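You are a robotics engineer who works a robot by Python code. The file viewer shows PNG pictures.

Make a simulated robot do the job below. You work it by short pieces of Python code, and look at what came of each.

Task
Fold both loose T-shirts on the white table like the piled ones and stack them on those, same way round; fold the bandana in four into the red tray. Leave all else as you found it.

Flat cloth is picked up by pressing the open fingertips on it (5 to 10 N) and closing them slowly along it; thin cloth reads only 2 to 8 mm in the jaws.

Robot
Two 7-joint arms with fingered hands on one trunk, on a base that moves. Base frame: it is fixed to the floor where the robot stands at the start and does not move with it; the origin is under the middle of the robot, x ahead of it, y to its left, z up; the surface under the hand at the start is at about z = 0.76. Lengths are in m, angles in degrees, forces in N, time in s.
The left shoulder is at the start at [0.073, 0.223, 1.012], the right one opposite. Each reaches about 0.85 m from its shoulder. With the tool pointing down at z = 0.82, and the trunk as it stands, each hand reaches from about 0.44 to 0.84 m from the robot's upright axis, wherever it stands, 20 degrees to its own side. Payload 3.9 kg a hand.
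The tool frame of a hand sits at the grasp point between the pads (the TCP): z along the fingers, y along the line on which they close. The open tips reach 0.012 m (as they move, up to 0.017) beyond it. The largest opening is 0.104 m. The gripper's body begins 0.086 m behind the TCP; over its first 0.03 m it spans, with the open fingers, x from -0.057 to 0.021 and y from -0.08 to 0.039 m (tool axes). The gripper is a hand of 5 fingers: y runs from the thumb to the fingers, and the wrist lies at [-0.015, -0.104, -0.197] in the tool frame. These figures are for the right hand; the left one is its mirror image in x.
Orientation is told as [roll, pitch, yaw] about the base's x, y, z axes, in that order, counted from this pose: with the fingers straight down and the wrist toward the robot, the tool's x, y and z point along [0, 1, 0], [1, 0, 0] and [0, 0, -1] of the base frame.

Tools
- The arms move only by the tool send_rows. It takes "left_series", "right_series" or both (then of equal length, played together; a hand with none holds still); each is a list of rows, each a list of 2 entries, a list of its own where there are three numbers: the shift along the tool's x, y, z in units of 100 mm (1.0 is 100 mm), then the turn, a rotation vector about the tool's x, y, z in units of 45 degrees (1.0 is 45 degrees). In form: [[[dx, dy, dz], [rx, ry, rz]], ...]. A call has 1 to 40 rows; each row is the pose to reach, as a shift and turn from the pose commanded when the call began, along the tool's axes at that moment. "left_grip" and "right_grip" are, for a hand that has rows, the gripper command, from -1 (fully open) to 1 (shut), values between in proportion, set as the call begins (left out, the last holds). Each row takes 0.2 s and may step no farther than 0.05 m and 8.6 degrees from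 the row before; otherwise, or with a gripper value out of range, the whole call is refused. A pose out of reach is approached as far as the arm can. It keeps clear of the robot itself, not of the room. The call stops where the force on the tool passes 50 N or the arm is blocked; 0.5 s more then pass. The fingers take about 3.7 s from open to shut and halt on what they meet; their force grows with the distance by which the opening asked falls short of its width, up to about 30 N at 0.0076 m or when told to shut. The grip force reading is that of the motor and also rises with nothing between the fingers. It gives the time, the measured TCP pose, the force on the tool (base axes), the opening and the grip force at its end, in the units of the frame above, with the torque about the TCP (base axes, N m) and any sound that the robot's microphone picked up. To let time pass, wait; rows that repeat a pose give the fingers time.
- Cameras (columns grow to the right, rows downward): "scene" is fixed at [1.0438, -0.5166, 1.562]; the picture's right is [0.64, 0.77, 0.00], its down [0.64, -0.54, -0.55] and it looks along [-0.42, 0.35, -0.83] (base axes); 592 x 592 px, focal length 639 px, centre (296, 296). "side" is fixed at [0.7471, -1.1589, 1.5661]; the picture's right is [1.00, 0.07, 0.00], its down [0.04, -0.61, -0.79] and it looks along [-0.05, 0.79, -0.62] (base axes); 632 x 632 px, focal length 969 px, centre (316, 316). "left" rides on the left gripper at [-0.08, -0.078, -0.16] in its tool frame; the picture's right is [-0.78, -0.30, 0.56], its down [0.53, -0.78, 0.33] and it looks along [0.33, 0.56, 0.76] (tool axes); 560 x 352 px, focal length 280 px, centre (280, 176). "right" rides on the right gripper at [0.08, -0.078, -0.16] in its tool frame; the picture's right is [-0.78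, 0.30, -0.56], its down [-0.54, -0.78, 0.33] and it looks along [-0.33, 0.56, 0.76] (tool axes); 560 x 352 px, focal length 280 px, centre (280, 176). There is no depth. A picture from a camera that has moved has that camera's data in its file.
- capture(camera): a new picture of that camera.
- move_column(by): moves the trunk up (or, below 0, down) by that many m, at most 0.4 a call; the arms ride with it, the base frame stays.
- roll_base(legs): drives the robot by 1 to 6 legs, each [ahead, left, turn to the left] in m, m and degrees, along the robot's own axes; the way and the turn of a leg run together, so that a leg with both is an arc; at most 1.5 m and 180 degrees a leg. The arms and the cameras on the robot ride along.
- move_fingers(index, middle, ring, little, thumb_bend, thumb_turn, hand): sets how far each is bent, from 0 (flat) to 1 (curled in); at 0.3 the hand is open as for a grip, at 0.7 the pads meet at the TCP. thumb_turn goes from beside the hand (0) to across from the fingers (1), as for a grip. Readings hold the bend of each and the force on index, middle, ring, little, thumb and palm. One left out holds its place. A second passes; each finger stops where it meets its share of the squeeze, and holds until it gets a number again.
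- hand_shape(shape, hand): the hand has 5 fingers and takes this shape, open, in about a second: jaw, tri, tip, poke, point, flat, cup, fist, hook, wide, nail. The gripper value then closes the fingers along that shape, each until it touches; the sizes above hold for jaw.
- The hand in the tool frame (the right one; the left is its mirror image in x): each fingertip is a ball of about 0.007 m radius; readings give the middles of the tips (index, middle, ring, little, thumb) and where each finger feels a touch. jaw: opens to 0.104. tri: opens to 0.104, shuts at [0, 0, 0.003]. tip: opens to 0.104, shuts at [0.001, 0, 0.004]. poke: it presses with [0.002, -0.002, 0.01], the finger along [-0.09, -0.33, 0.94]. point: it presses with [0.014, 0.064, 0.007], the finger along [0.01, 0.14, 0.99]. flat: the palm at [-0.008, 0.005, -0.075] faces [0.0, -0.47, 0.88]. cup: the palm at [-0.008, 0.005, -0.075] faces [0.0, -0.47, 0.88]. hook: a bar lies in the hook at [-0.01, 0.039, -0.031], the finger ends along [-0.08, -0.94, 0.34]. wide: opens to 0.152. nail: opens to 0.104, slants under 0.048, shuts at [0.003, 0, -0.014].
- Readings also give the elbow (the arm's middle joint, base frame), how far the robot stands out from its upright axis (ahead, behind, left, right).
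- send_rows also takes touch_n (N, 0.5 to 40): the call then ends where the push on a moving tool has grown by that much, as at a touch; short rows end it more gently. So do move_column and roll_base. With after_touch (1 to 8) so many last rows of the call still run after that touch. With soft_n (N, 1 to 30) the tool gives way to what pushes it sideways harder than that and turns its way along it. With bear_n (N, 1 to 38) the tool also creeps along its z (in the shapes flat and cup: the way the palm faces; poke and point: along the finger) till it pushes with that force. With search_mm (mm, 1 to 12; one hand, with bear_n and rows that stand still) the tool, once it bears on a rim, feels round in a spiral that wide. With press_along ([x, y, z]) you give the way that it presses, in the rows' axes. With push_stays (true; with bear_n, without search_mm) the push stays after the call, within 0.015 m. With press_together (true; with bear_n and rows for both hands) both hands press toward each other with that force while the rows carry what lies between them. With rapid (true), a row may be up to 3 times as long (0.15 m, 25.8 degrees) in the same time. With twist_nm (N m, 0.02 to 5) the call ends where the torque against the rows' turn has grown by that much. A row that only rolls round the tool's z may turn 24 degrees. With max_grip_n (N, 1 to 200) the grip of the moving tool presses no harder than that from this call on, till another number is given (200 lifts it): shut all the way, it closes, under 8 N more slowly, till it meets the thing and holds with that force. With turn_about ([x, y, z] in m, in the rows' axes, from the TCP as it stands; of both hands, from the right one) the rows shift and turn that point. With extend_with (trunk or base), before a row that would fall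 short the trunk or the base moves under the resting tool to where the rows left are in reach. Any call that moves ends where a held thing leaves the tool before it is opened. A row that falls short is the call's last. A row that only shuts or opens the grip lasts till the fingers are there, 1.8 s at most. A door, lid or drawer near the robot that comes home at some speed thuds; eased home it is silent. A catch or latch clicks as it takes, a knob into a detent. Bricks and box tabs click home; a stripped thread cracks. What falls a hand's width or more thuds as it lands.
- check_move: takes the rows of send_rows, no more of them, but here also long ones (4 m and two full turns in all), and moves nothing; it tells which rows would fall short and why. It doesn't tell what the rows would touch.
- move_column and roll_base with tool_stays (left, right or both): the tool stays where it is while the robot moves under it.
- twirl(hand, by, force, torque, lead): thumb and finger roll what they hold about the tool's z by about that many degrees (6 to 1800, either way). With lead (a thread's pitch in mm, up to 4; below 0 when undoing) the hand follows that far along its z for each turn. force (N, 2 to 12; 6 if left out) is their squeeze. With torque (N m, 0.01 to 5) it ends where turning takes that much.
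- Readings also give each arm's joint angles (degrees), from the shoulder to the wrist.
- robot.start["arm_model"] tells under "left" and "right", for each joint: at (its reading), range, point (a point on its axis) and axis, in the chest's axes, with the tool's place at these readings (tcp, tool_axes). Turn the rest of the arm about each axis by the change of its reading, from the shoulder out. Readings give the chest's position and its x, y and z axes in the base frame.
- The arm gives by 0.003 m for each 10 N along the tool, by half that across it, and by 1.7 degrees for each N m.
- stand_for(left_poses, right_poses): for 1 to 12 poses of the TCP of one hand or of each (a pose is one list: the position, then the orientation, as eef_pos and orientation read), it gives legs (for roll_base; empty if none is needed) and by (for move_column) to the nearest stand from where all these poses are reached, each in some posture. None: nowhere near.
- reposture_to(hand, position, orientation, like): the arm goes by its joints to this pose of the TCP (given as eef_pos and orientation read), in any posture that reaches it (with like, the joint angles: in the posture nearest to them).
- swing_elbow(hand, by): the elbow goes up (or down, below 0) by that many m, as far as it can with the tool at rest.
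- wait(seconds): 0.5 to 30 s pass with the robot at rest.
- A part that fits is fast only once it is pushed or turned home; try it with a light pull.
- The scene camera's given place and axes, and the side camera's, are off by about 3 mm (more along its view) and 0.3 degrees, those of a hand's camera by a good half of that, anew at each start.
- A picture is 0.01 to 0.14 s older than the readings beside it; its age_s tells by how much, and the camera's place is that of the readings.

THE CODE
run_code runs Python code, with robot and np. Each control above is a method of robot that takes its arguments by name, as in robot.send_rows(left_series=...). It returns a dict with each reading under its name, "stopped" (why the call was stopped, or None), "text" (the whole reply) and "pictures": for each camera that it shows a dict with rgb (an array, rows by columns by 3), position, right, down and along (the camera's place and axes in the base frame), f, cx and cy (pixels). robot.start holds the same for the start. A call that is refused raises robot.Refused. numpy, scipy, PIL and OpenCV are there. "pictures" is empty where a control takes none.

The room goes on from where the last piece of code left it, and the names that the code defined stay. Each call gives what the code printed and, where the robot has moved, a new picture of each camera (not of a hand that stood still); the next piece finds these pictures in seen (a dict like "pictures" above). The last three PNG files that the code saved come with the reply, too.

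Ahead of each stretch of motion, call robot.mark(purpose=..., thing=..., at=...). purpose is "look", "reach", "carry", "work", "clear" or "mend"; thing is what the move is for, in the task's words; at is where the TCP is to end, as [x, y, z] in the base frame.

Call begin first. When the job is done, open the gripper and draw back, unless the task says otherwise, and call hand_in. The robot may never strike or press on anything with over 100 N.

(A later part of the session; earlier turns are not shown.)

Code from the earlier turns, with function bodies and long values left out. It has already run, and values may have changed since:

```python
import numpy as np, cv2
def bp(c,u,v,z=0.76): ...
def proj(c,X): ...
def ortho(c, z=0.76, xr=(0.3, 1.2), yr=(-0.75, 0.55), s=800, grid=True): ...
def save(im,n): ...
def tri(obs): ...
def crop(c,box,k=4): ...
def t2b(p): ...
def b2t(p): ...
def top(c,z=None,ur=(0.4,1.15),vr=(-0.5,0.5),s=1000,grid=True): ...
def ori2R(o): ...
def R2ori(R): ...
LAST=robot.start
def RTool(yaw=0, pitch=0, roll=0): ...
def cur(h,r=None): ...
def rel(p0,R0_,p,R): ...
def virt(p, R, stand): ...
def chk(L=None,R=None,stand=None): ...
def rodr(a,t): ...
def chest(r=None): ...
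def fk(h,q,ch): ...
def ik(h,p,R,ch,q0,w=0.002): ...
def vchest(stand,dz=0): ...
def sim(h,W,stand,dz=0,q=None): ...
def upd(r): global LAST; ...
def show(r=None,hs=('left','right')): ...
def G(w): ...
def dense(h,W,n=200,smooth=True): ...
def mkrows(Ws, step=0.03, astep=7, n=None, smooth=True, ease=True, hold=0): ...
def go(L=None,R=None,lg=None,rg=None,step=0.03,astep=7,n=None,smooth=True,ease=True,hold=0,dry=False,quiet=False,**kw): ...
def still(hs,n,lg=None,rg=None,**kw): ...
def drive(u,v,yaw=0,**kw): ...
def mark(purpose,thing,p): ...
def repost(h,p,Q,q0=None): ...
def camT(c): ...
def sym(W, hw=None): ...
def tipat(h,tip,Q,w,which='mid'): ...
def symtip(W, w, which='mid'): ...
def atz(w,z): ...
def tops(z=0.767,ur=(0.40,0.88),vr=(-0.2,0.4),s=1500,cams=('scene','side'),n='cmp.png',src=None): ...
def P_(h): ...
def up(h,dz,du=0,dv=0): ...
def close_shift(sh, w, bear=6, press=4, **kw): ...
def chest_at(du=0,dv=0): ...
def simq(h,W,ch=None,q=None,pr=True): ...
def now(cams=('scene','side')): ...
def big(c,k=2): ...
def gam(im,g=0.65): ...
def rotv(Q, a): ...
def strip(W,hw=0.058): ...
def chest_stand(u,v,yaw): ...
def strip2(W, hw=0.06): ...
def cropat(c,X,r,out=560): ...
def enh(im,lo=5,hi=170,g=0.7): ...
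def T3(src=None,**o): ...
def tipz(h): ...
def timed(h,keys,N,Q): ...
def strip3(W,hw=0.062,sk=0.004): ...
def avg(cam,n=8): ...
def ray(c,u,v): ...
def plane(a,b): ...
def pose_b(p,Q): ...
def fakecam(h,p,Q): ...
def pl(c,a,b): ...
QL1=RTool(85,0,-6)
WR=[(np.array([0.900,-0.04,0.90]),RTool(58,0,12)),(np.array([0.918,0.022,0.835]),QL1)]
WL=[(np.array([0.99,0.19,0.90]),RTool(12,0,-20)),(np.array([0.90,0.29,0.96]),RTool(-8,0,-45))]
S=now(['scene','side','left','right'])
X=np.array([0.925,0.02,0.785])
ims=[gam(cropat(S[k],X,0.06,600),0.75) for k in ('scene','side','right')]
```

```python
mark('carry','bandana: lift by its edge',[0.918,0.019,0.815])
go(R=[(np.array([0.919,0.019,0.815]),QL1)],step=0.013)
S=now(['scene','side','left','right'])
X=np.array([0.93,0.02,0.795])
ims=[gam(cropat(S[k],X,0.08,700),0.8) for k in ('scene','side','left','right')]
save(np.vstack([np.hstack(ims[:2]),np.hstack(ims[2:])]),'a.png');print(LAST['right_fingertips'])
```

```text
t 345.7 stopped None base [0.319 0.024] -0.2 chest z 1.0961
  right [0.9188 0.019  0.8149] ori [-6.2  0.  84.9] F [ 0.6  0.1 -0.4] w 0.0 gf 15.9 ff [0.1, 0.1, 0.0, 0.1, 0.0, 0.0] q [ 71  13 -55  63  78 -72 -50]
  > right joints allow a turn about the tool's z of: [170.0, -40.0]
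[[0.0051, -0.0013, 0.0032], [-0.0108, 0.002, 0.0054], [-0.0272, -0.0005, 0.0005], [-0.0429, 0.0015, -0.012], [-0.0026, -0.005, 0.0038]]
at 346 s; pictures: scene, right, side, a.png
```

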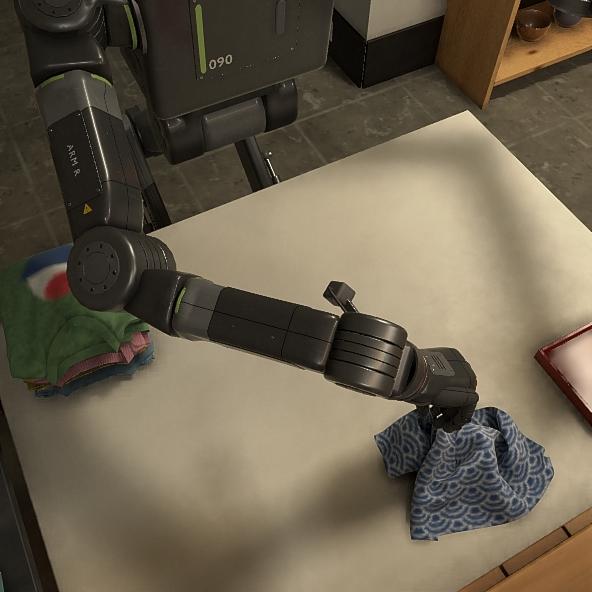

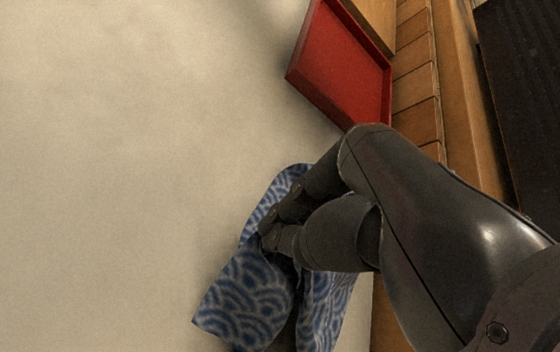

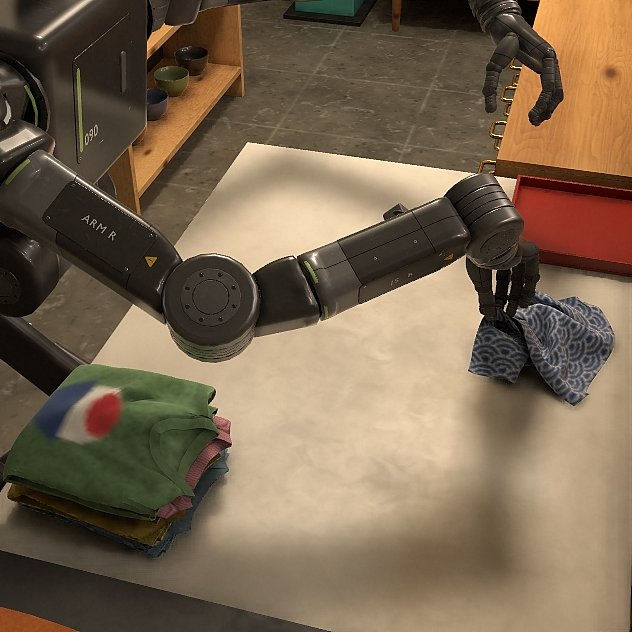

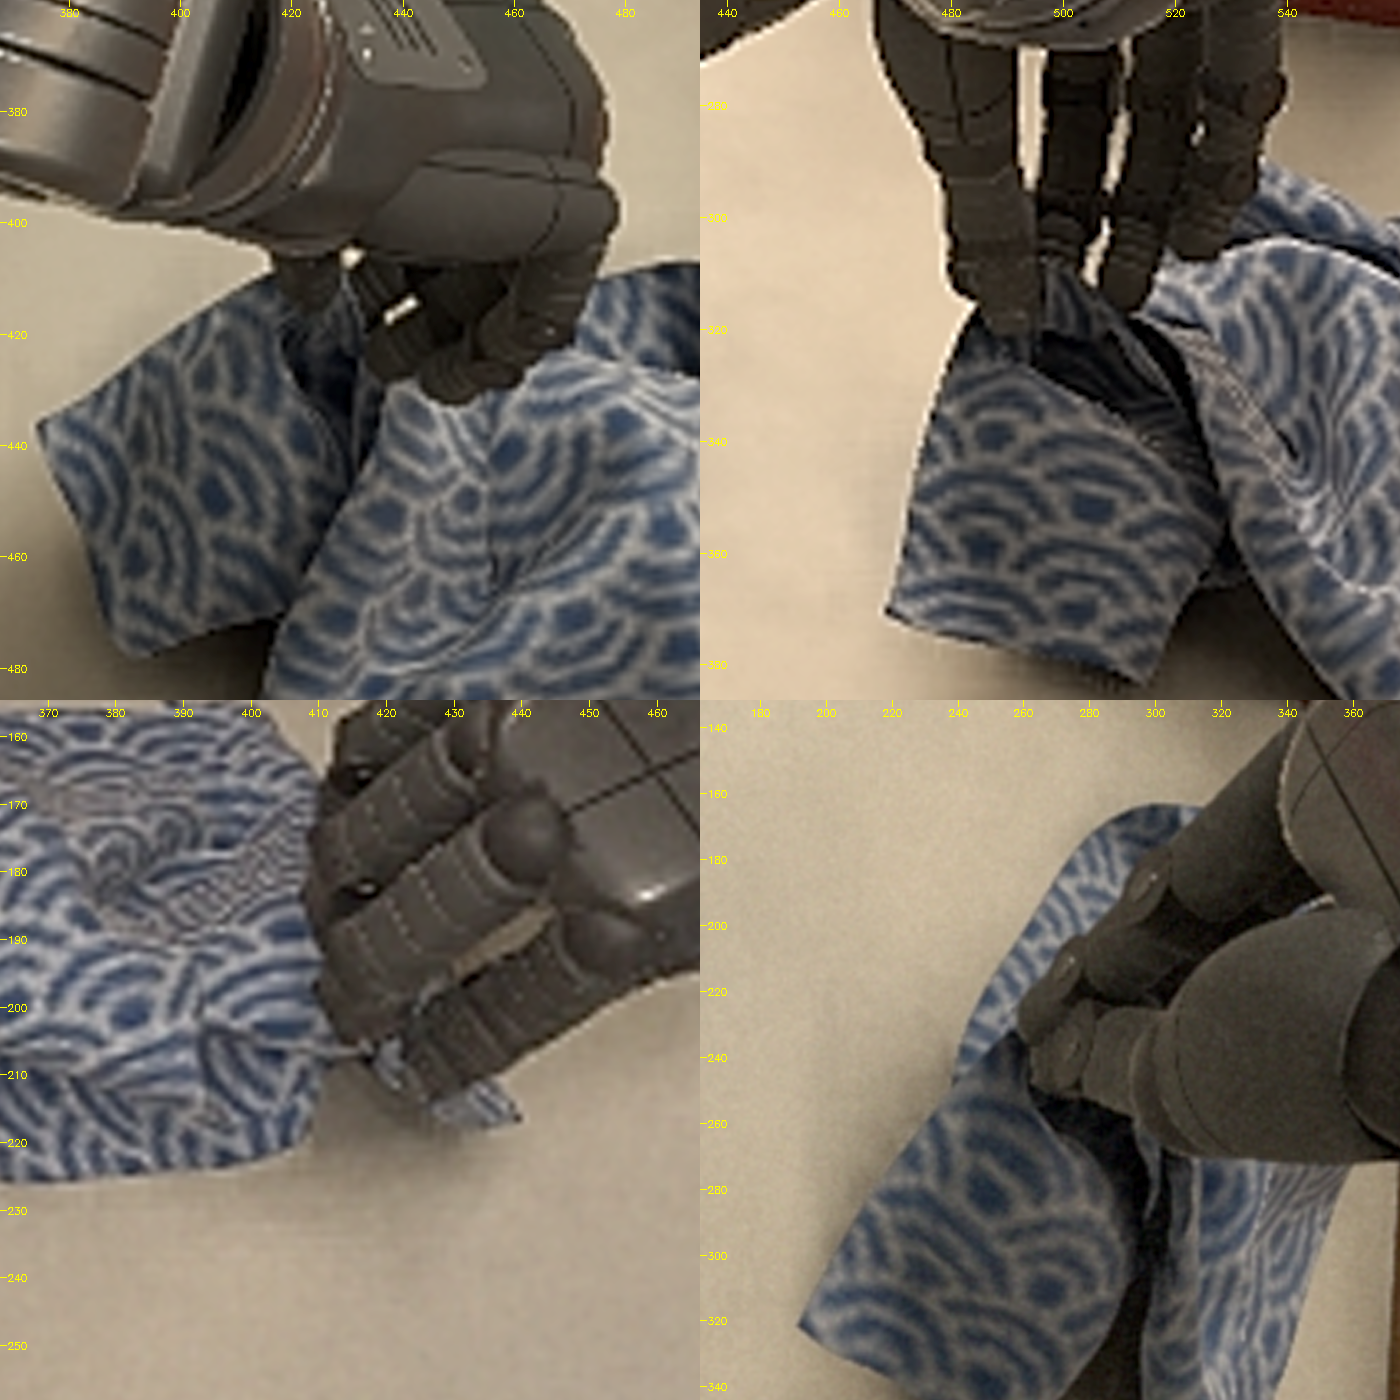

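```python
mark('carry','bandana: let it hang to free its corners',[0.85,0.01,1.12])
go(R=[(np.array([0.912,0.018,0.90]),RTool(82,0,-3)),(np.array([0.875,0.012,1.03]),RTool(76,4,2)),(np.array([0.85,0.01,1.12]),RTool(72,8,5))],step=0.02,hold=3)
S=now(['scene','side','left','right'])
X=np.array([0.85,0.03,0.96])
ims=[gam(cropat(S[k],X,0.2,700),0.8) for k in ('scene','side','left','right')]
save(np.vstack([np.hstack(ims[:2]),np.hstack(ims[2:])]),'a.png');print(LAST['right_fingertips'])
```

```text
t 349.9 stopped None base [0.319 0.024] -0.2 chest z 1.0954
  right [0.85   0.0102 1.1204] ori [ 4.9 -7.9 72.4] F [ 0.6  0.4 -0.6] w 0.0 gf 16.4 ff [0.0, 0.0, 0.0, 0.0, 0.1, 0.1] q [ 95  16 -43  74  91 -92 -14]
  > right joints allow a turn about the tool's z of: [160.0, -50.0]
[[0.0039, -0.0016, 0.0019], [-0.0113, 0.0043, 0.0058], [-0.0272, -0.0005, 0.0005], [-0.0429, 0.0015, -0.012], [-0.0037, -0.005, 0.0041]]
at 350 s; pictures: scene, right, side, a.png
```

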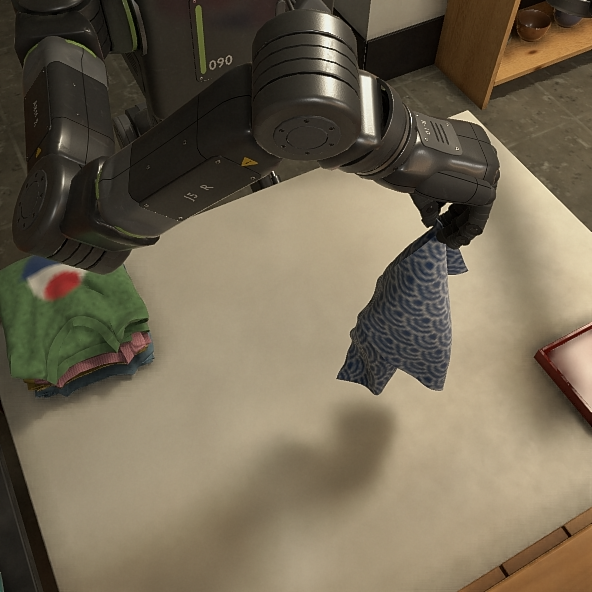

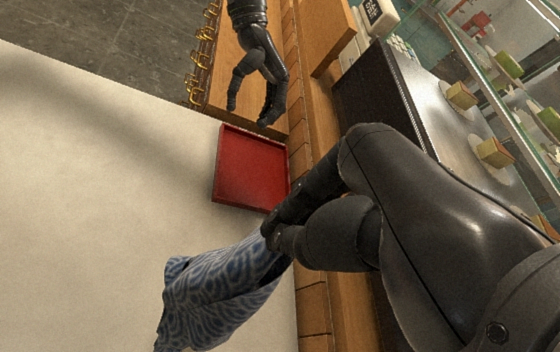

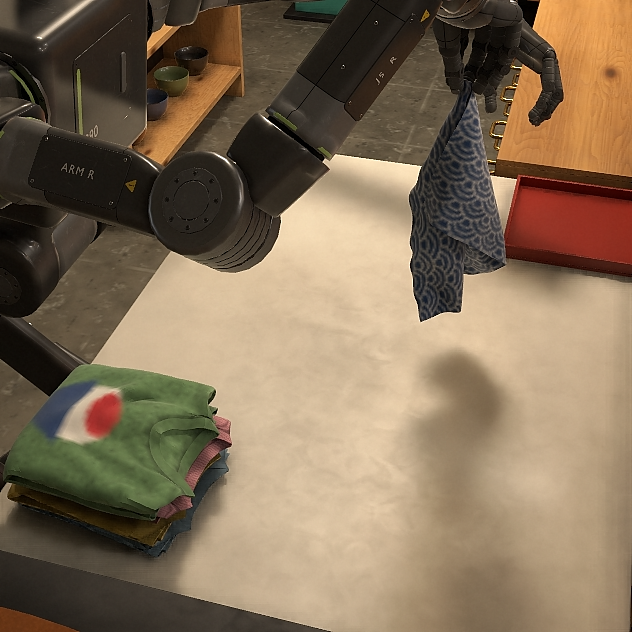

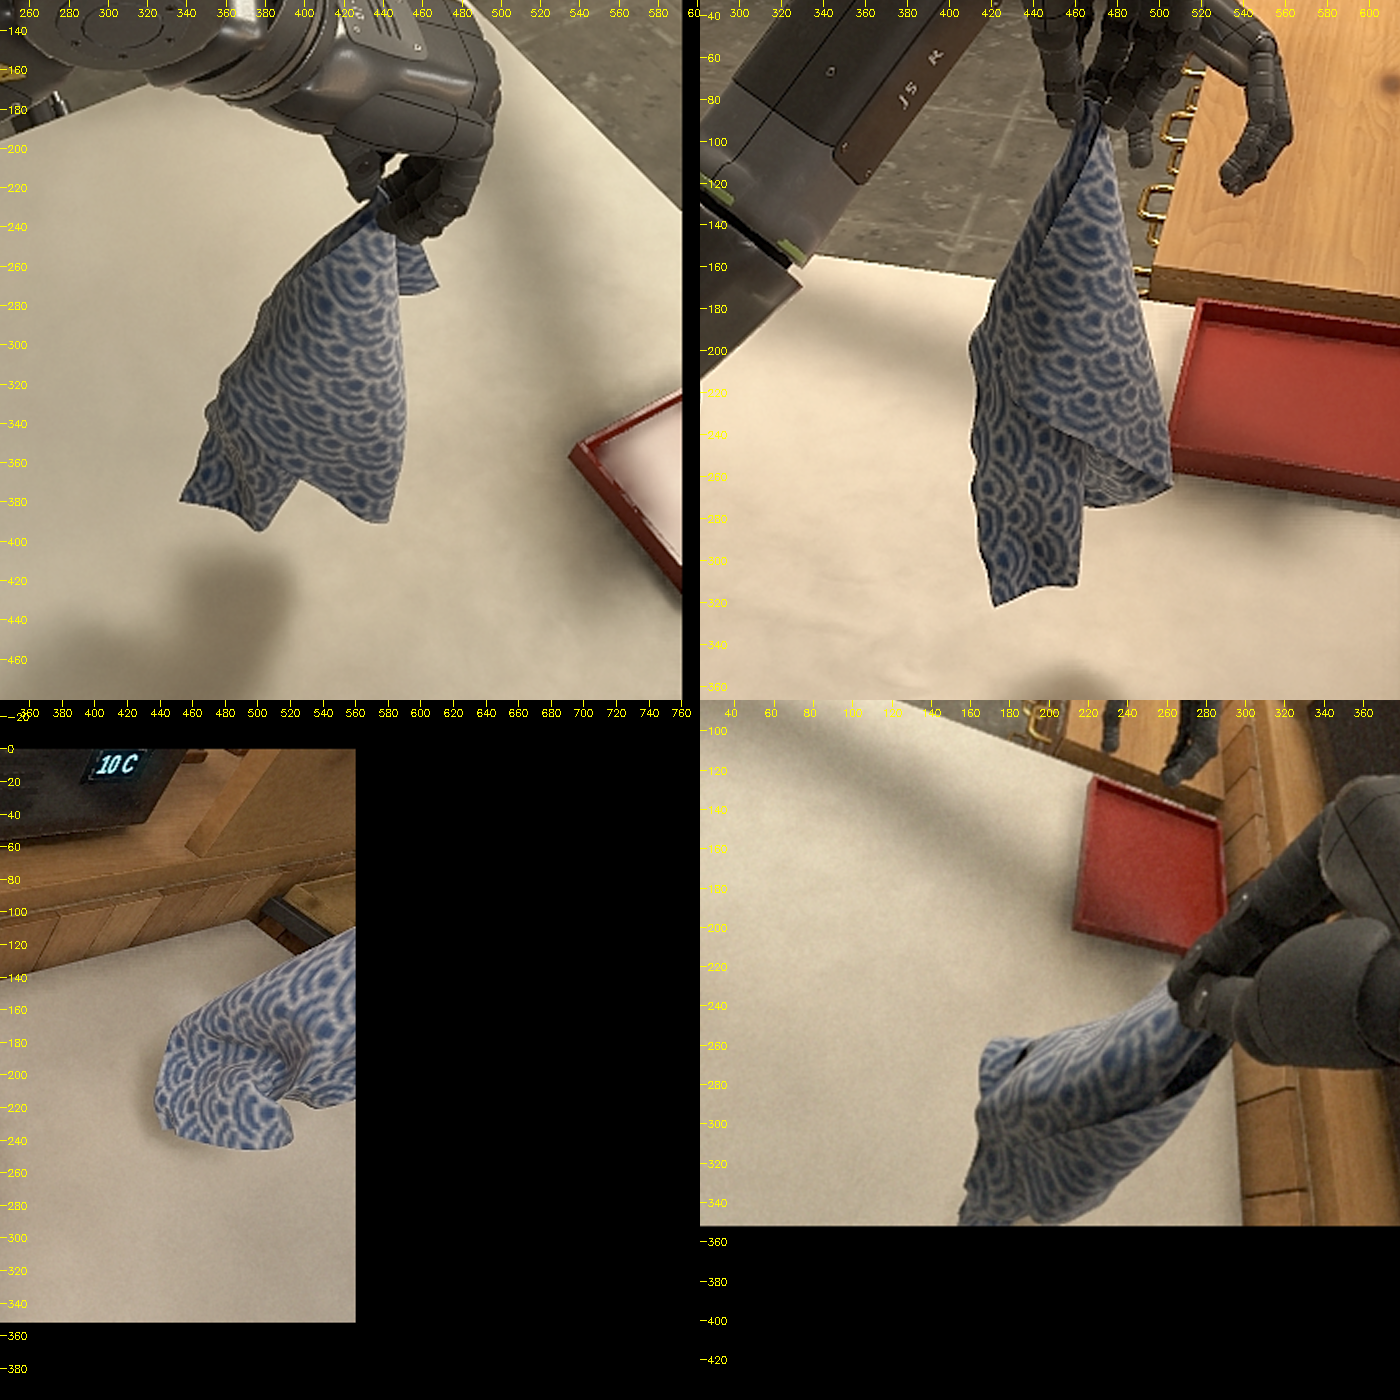

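```python
import time
time.sleep(2)
A={k:avg(k,3) for k in ('scene','side','left','right')}
save(gam(crop(A['scene'],320,200,490,410,6),0.8) if False else gam(cv2.resize(A['scene']['rgb'][200:410,320:490],None,fx=6,fy=6,interpolation=cv2.INTER_CUBIC),0.8),'a.png')
save(gam(cv2.resize(A['side']['rgb'][70:330,390:530],None,fx=5,fy=5,interpolation=cv2.INTER_CUBIC),0.8),'b.png')
save(np.vstack([gam(cv2.resize(A['left']['rgb'][90:270,400:560],None,fx=5,fy=4,interpolation=cv2.INTER_CUBIC),0.8),gam(cv2.resize(A['right']['rgb'][210:352,140:300],None,fx=5,fy=5,interpolation=cv2.INTER_CUBIC),0.8)]),'c.png')
```

```text
at 353 s; pictures: a.png, b.png, c.png
```

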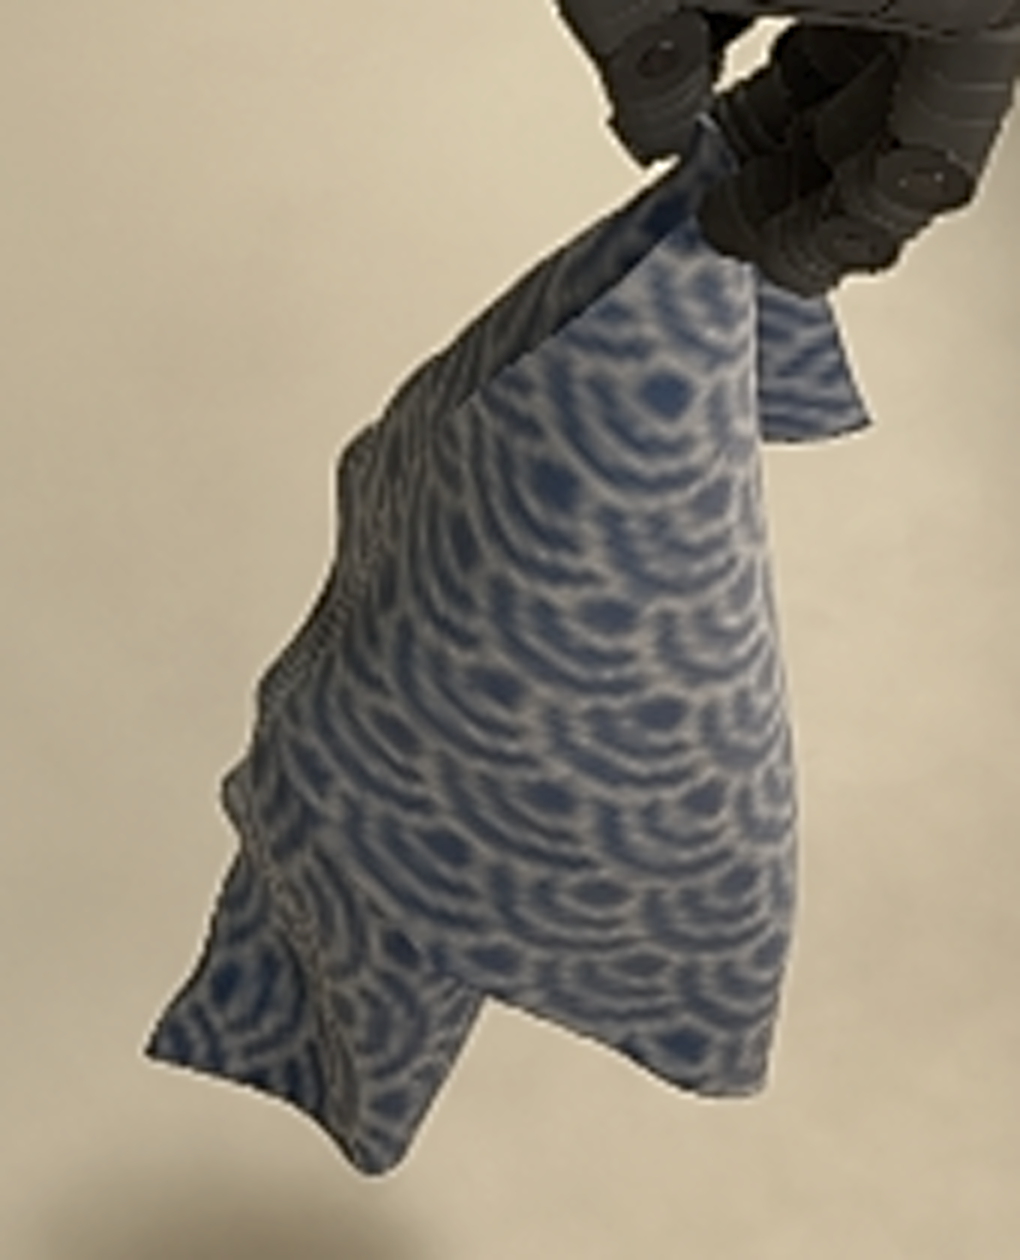

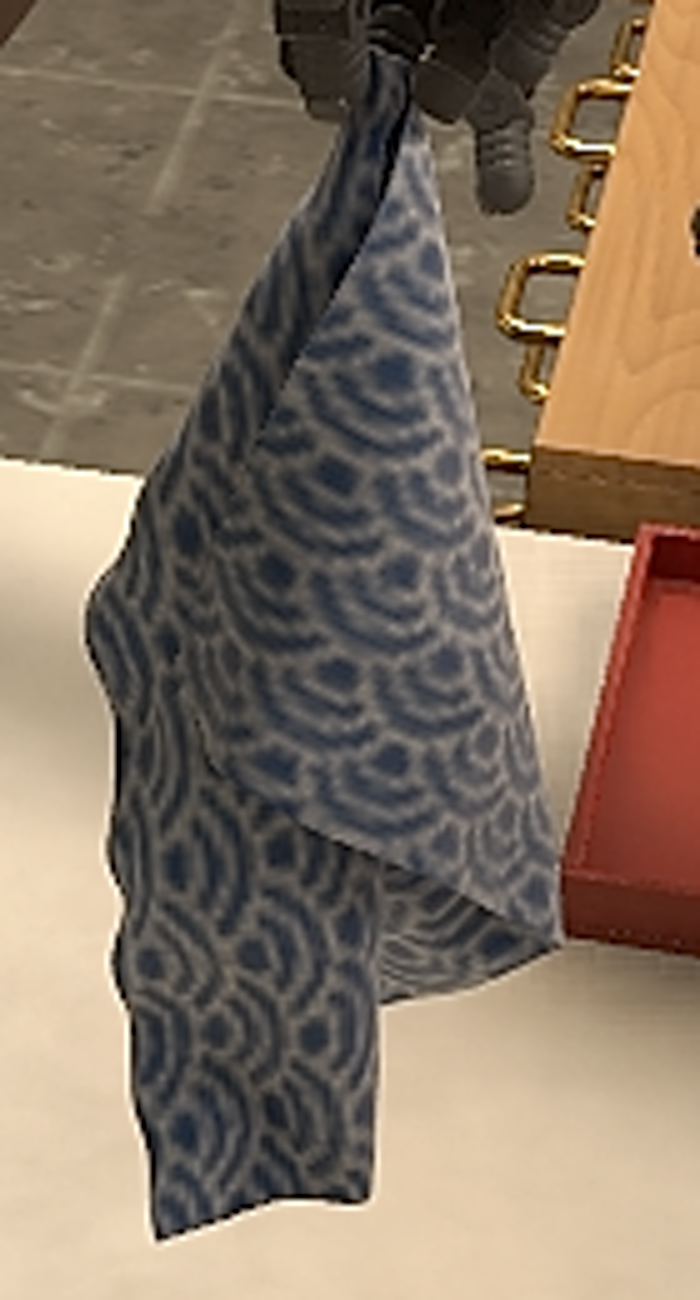

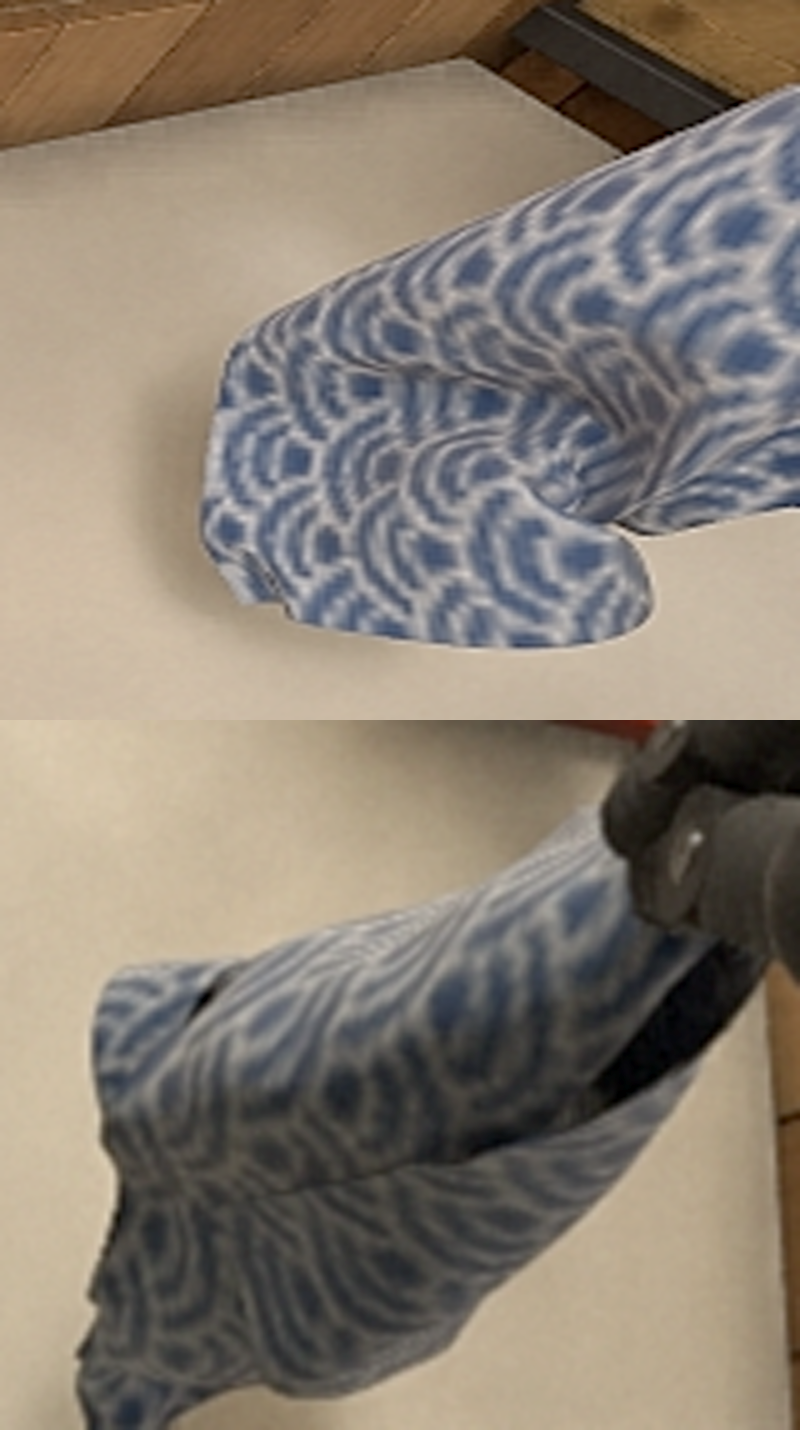

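```python
for sc,si in [((344.5,375),(421.5,318)),((382,395),(464,309)),((446,382),(501.5,258)),((432,266),(469,144)),((386,357),(433,225)),((395,341),(446,222))]:
    T3(A,scene=sc,side=si)
c=camT(A['scene'])
for z in (1.08,1.05,1.02,1.0): 
    X=bp(c,465,271,z);print(z,np.round(X,3),[np.round(proj(camT(A[k]),X)) for k in ('side','left','right')])
c=camT(A['left'])
for uv in ((530,242),(450,240),(441,218),(447,177),(560,218)):
    print(uv,[ (v,np.round(c['position']+ray(c,*uv)*(v-c['position'][1])/ray(c,*uv)[1],3)) for v in (0.10,0.06,0.02)])
```

```text
[ 0.842 -0.059  0.846] [[0.3, 1.0], [-0.9, -0.6]]
[ 0.889 -0.034  0.851] [[0.3, 1.2], [-1.0, -0.7]]
[0.922 0.027 0.891] [[0.2, 0.5], [-0.4, -0.3]]
[0.865 0.014 1.049] [[1.2, 5.6], [-3.6, -3.4]]
[ 0.863 -0.034  0.951] [[-6.2, -18.7], [15.5, 10.3]]
[ 0.865 -0.019  0.954] [[-2.4, -8.2], [6.5, 4.8]]
1.08 [0.894 0.023 1.08 ] [array([495., 115.]), array([662.,  30.]), array([293., 241.])]
1.05 [0.88  0.042 1.05 ] [array([482., 130.]), array([624.,  84.]), array([262., 230.])]
1.02 [0.865 0.06  1.02 ] [array([469., 145.]), array([589., 132.]), array([237., 220.])]
1.0 [0.856 0.073 1.   ] [array([461., 154.]), array([568., 163.]), array([222., 215.])]
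(530, 242) [(0.1, array([0.822, 0.1  , 0.948])), (0.06, array([0.82, 0.06, 0.92])), (0.02, array([0.819, 0.02 , 0.891]))]
(450, 240) [(0.1, array([0.856, 0.1  , 0.883])), (0.06, array([0.86 , 0.06 , 0.845])), (0.02, array([0.864, 0.02 , 0.806]))]
(441, 218) [(0.1, array([0.878, 0.1  , 0.893])), (0.06, array([0.886, 0.06 , 0.856])), (0.02, array([0.893, 0.02 , 0.82 ]))]
(447, 177) [(0.1, array([0.904, 0.1  , 0.934])), (0.06, array([0.915, 0.06 , 0.904])), (0.02, array([0.927, 0.02 , 0.873]))]
(560, 218) [(0.1, array([0.826, 0.1  , 0.979])), (0.06, array([0.826, 0.06 , 0.956])), (0.02, array([0.825, 0.02 , 0.933]))]
at 353 s; pictures: none, as the robot has not moved
```

```python
c=camT(A['scene'])
ims=[]
for k in ('side','left','right'):
    im=gam(cv2.resize(A[k]['rgb'],None,fx=3,fy=3,interpolation=cv2.INTER_CUBIC),0.8).copy()
    for z in np.arange(0.88,1.1,0.02):
        for uv,col in (((465,271),(255,0,0)),((458,249),(0,255,0))):
            q=proj(camT(A[k]),bp(c,*uv,z));cv2.circle(im,(int(q[0]*3+1),int(q[1]*3+1)),3,col,-1)
            if col[0]: cv2.putText(im,'%d'%round(z*100),(int(q[0]*3+6),int(q[1]*3+12)),0,0.4,col,1)
    ims.append(im)
save(ims[0][150:1000,1100:1700],'a.png');save(ims[1][250:950,1100:1680],'b.png');save(ims[2][500:1056,300:950],'c.png')
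```

```text
at 353 s; pictures: a.png, b.png, c.png
```

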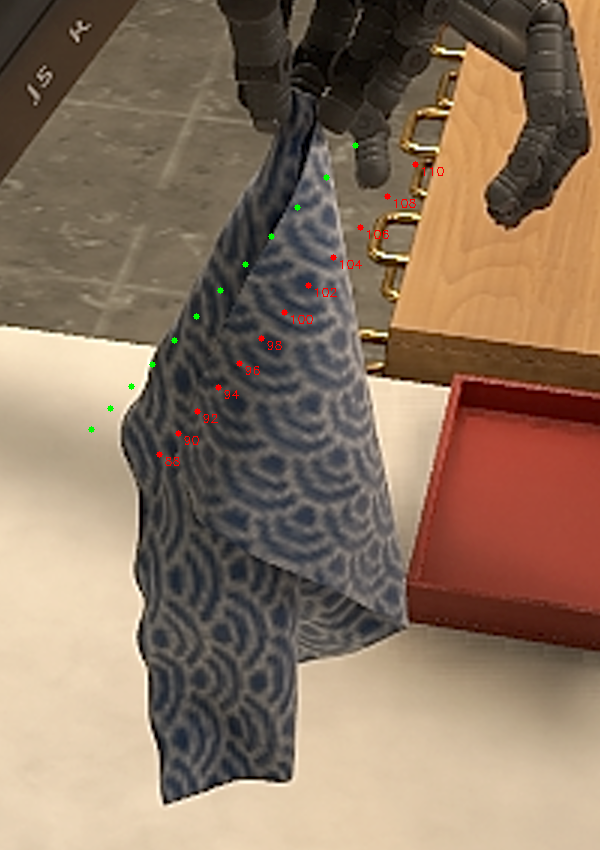

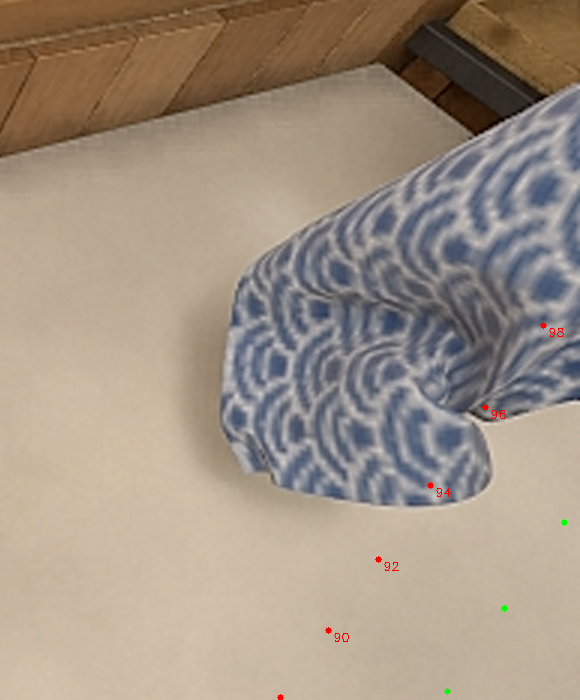

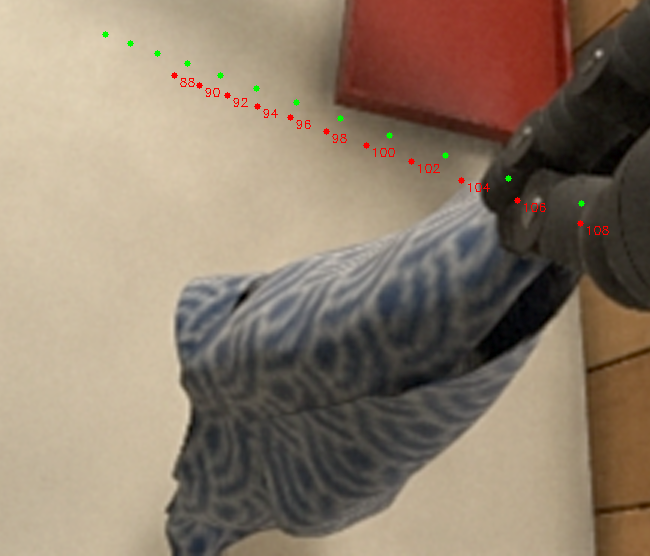

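```python
WL=[(np.array([0.885,0.135,1.04]),RTool(-5,0,-70))]
_=simq('left',WL+[(np.array([0.875,0.035,1.05]),RTool(-5,0,-70))])
mark('reach','bandana: hanging corner',[0.875,0.04,1.05])
go(L=WL,step=0.025,astep=6)
A={k:avg(k,3) for k in ('scene','side','left','right')}
X=np.array([0.865,0.03,1.04])
ims=[gam(cropat(A[k],X,0.11,700),0.8) for k in ('scene','side','left','right')]
save(np.vstack([np.hstack(ims[:2]),np.hstack(ims[2:])]),'a.png')
```

```text
left [0.885 0.135 1.04 ] [ 72  54 -56  98 108 -36  48] err 0.000 0.0 elbow [0.56 0.5  1.02] wrist [0.8  0.33 1.09]
left [0.875 0.035 1.05 ] [ 76  43 -59 103  82 -35  74] err 0.000 0.0 elbow [0.6  0.45 1.01] wrist [0.79 0.23 1.1 ]
t 355.1 stopped None base [0.319 0.024] -0.2 chest z 1.0949
  left [0.8839 0.1357 1.0412] ori [-70.   -0.4  -5.2] F [-0.1  0.1  0. ] w 0.0449 gf 0.0 ff [0.0, 0.1, 0.0, 0.0, 0.0, 0.1] q [ 76  56 -61  99 112 -33  45]
  > left joints allow a turn about the tool's z of: [120.0, -140.0]
at 355 s; pictures: scene, left, side, a.png
```

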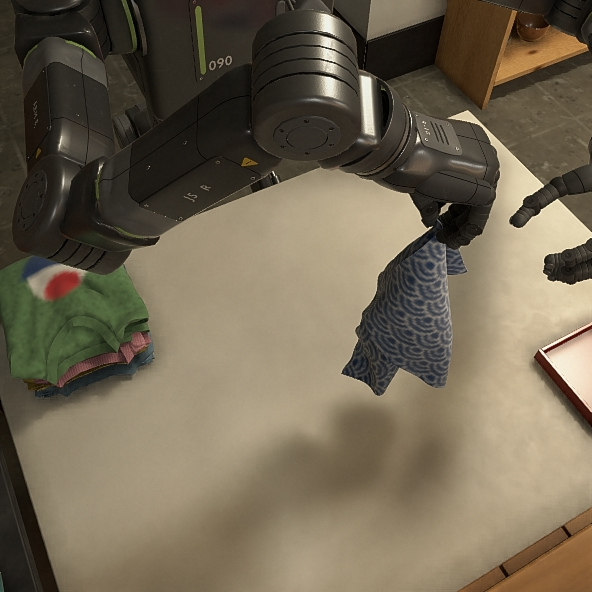

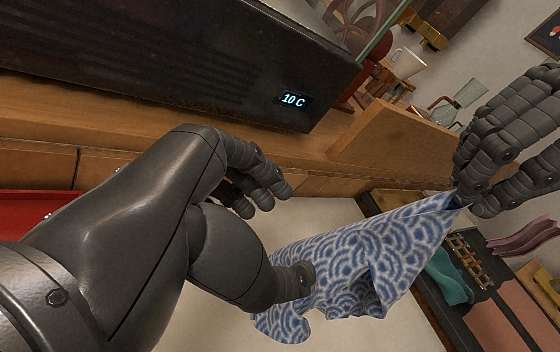

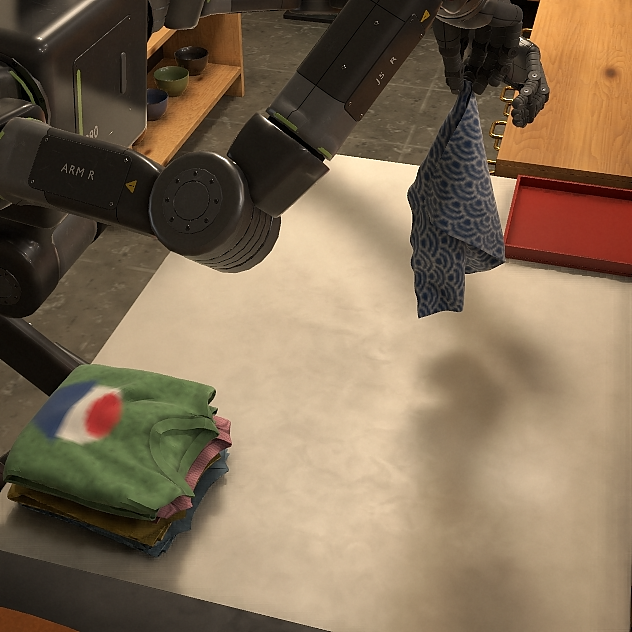

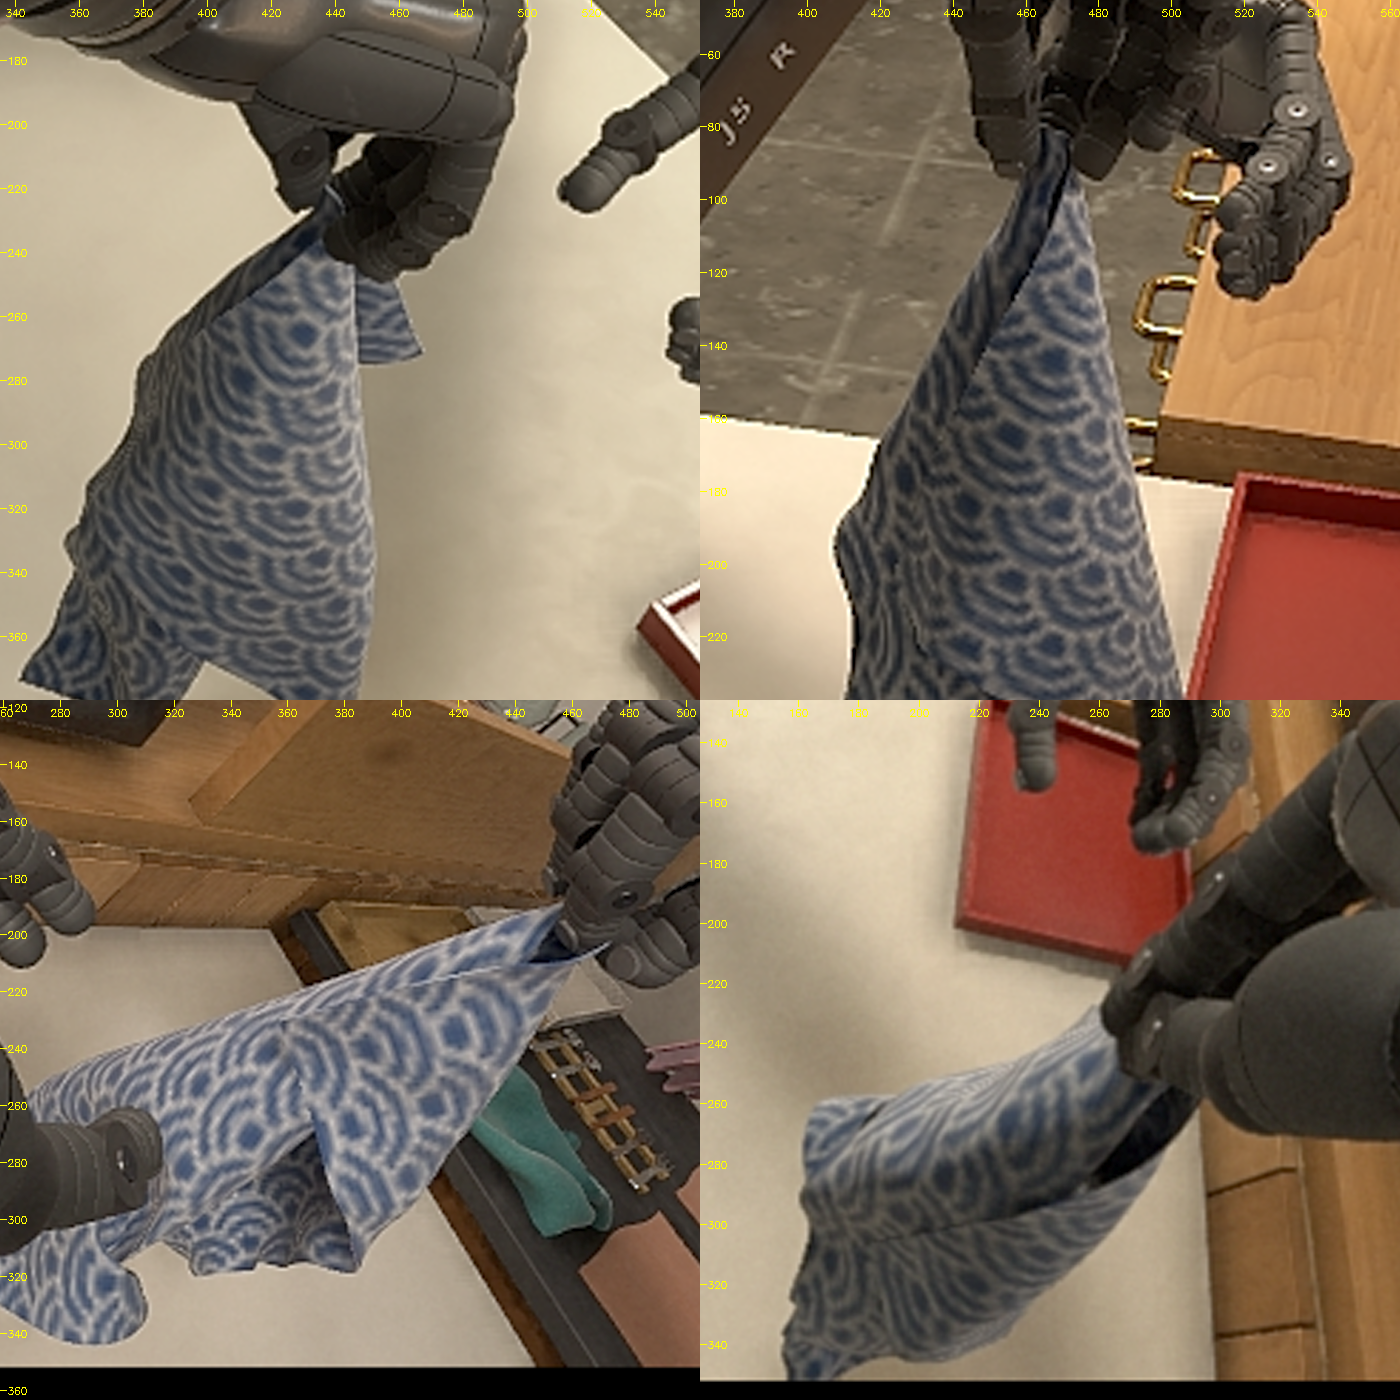

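```python
D=T3(A,scene=(467,271.5),left=(358,229))
F_=T3(A,scene=(377,279),left=(384,317),side=(407,196))
T3(A,scene=(460,248),left=(408,217))
T3(A,scene=(448,275),left=(361,246))
save(gam(cropat(A['left'],np.array([0.865,0.03,1.05]),0.075,1200),0.9),'a.png')
print(A['left']['position'],b2t(np.array(A['left']['position'])))
```

```text
[0.878 0.051 1.038] [[1.6, 1.2], [1.9, 1.5]]
[ 0.808 -0.006  0.978] [[0.6, -0.0], [1.8, 1.6], [1.3, 0.8]]
[0.868 0.038 1.076] [[-0.2, -0.2], [-0.2, -0.2]]
[0.867 0.039 1.025] [[2.0, 1.6], [2.4, 1.9]]
[0.8544 0.0879 1.17  ] [0.81699253 0.26504525 1.17      ]
at 355 s; pictures: a.png
```

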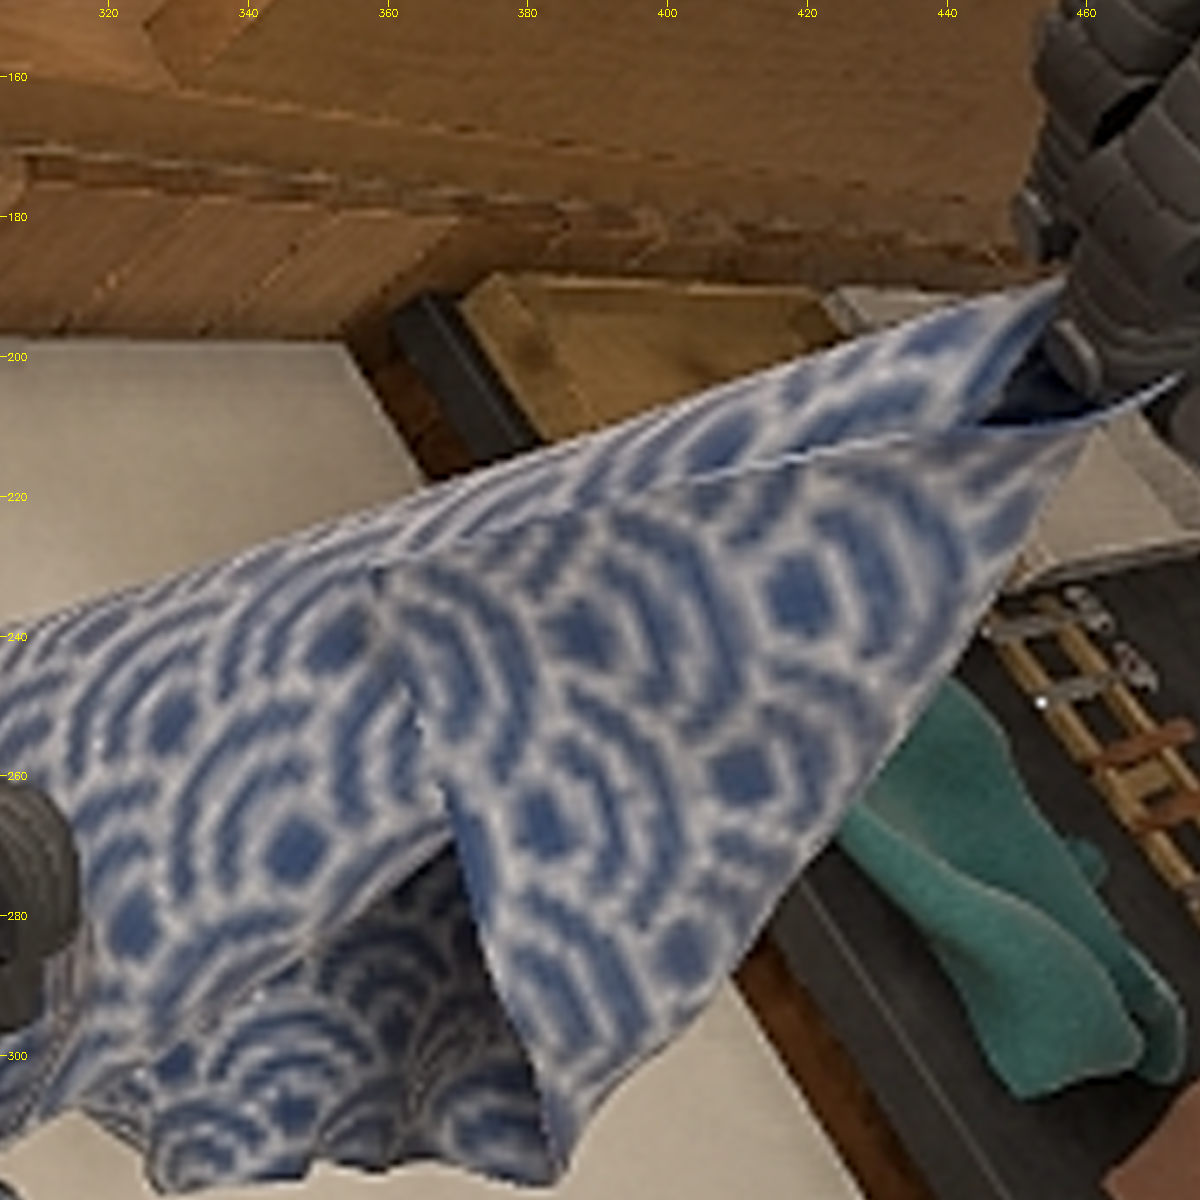

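```python
A={k:avg(k,8) for k in ('scene','side','left','right')}
def zoom(c,x0,y0,x1,y1,out=700,g=0.8):
    k=out/max(x1-x0,y1-y0);M=np.array([[k,0,-k*x0+0.5*k-0.5],[0,k,-k*y0+0.5*k-0.5]])
    im=gam(cv2.warpAffine(np.ascontiguousarray(c['rgb']),M,(out,out),flags=cv2.INTER_CUBIC),g).copy()
    for x in range((x0//10+1)*10,x1,10):
        q=int(k*(x-x0+0.5));cv2.line(im,(q,0),(q,6),(255,255,0),1);cv2.putText(im,str(x),(q-10,16),0,.33,(255,255,0),1)
    for y in range((y0//10+1)*10,y1,10):
        q=int(k*(y-y0+0.5));cv2.line(im,(0,q),(6,q),(255,255,0),1);cv2.putText(im,str(y),(7,q+4),0,.33,(255,255,0),1)
    return im
save(np.vstack([np.hstack([zoom(A['scene'],335,290,455,410),zoom(A['side'],400,170,510,280,g=0.6)]),np.hstack([zoom(A['left'],240,240,352,352),zoom(A['right'],140,242,250,352,g=0.6)])]),'a.png')
```

```text
at 355 s; pictures: a.png
```

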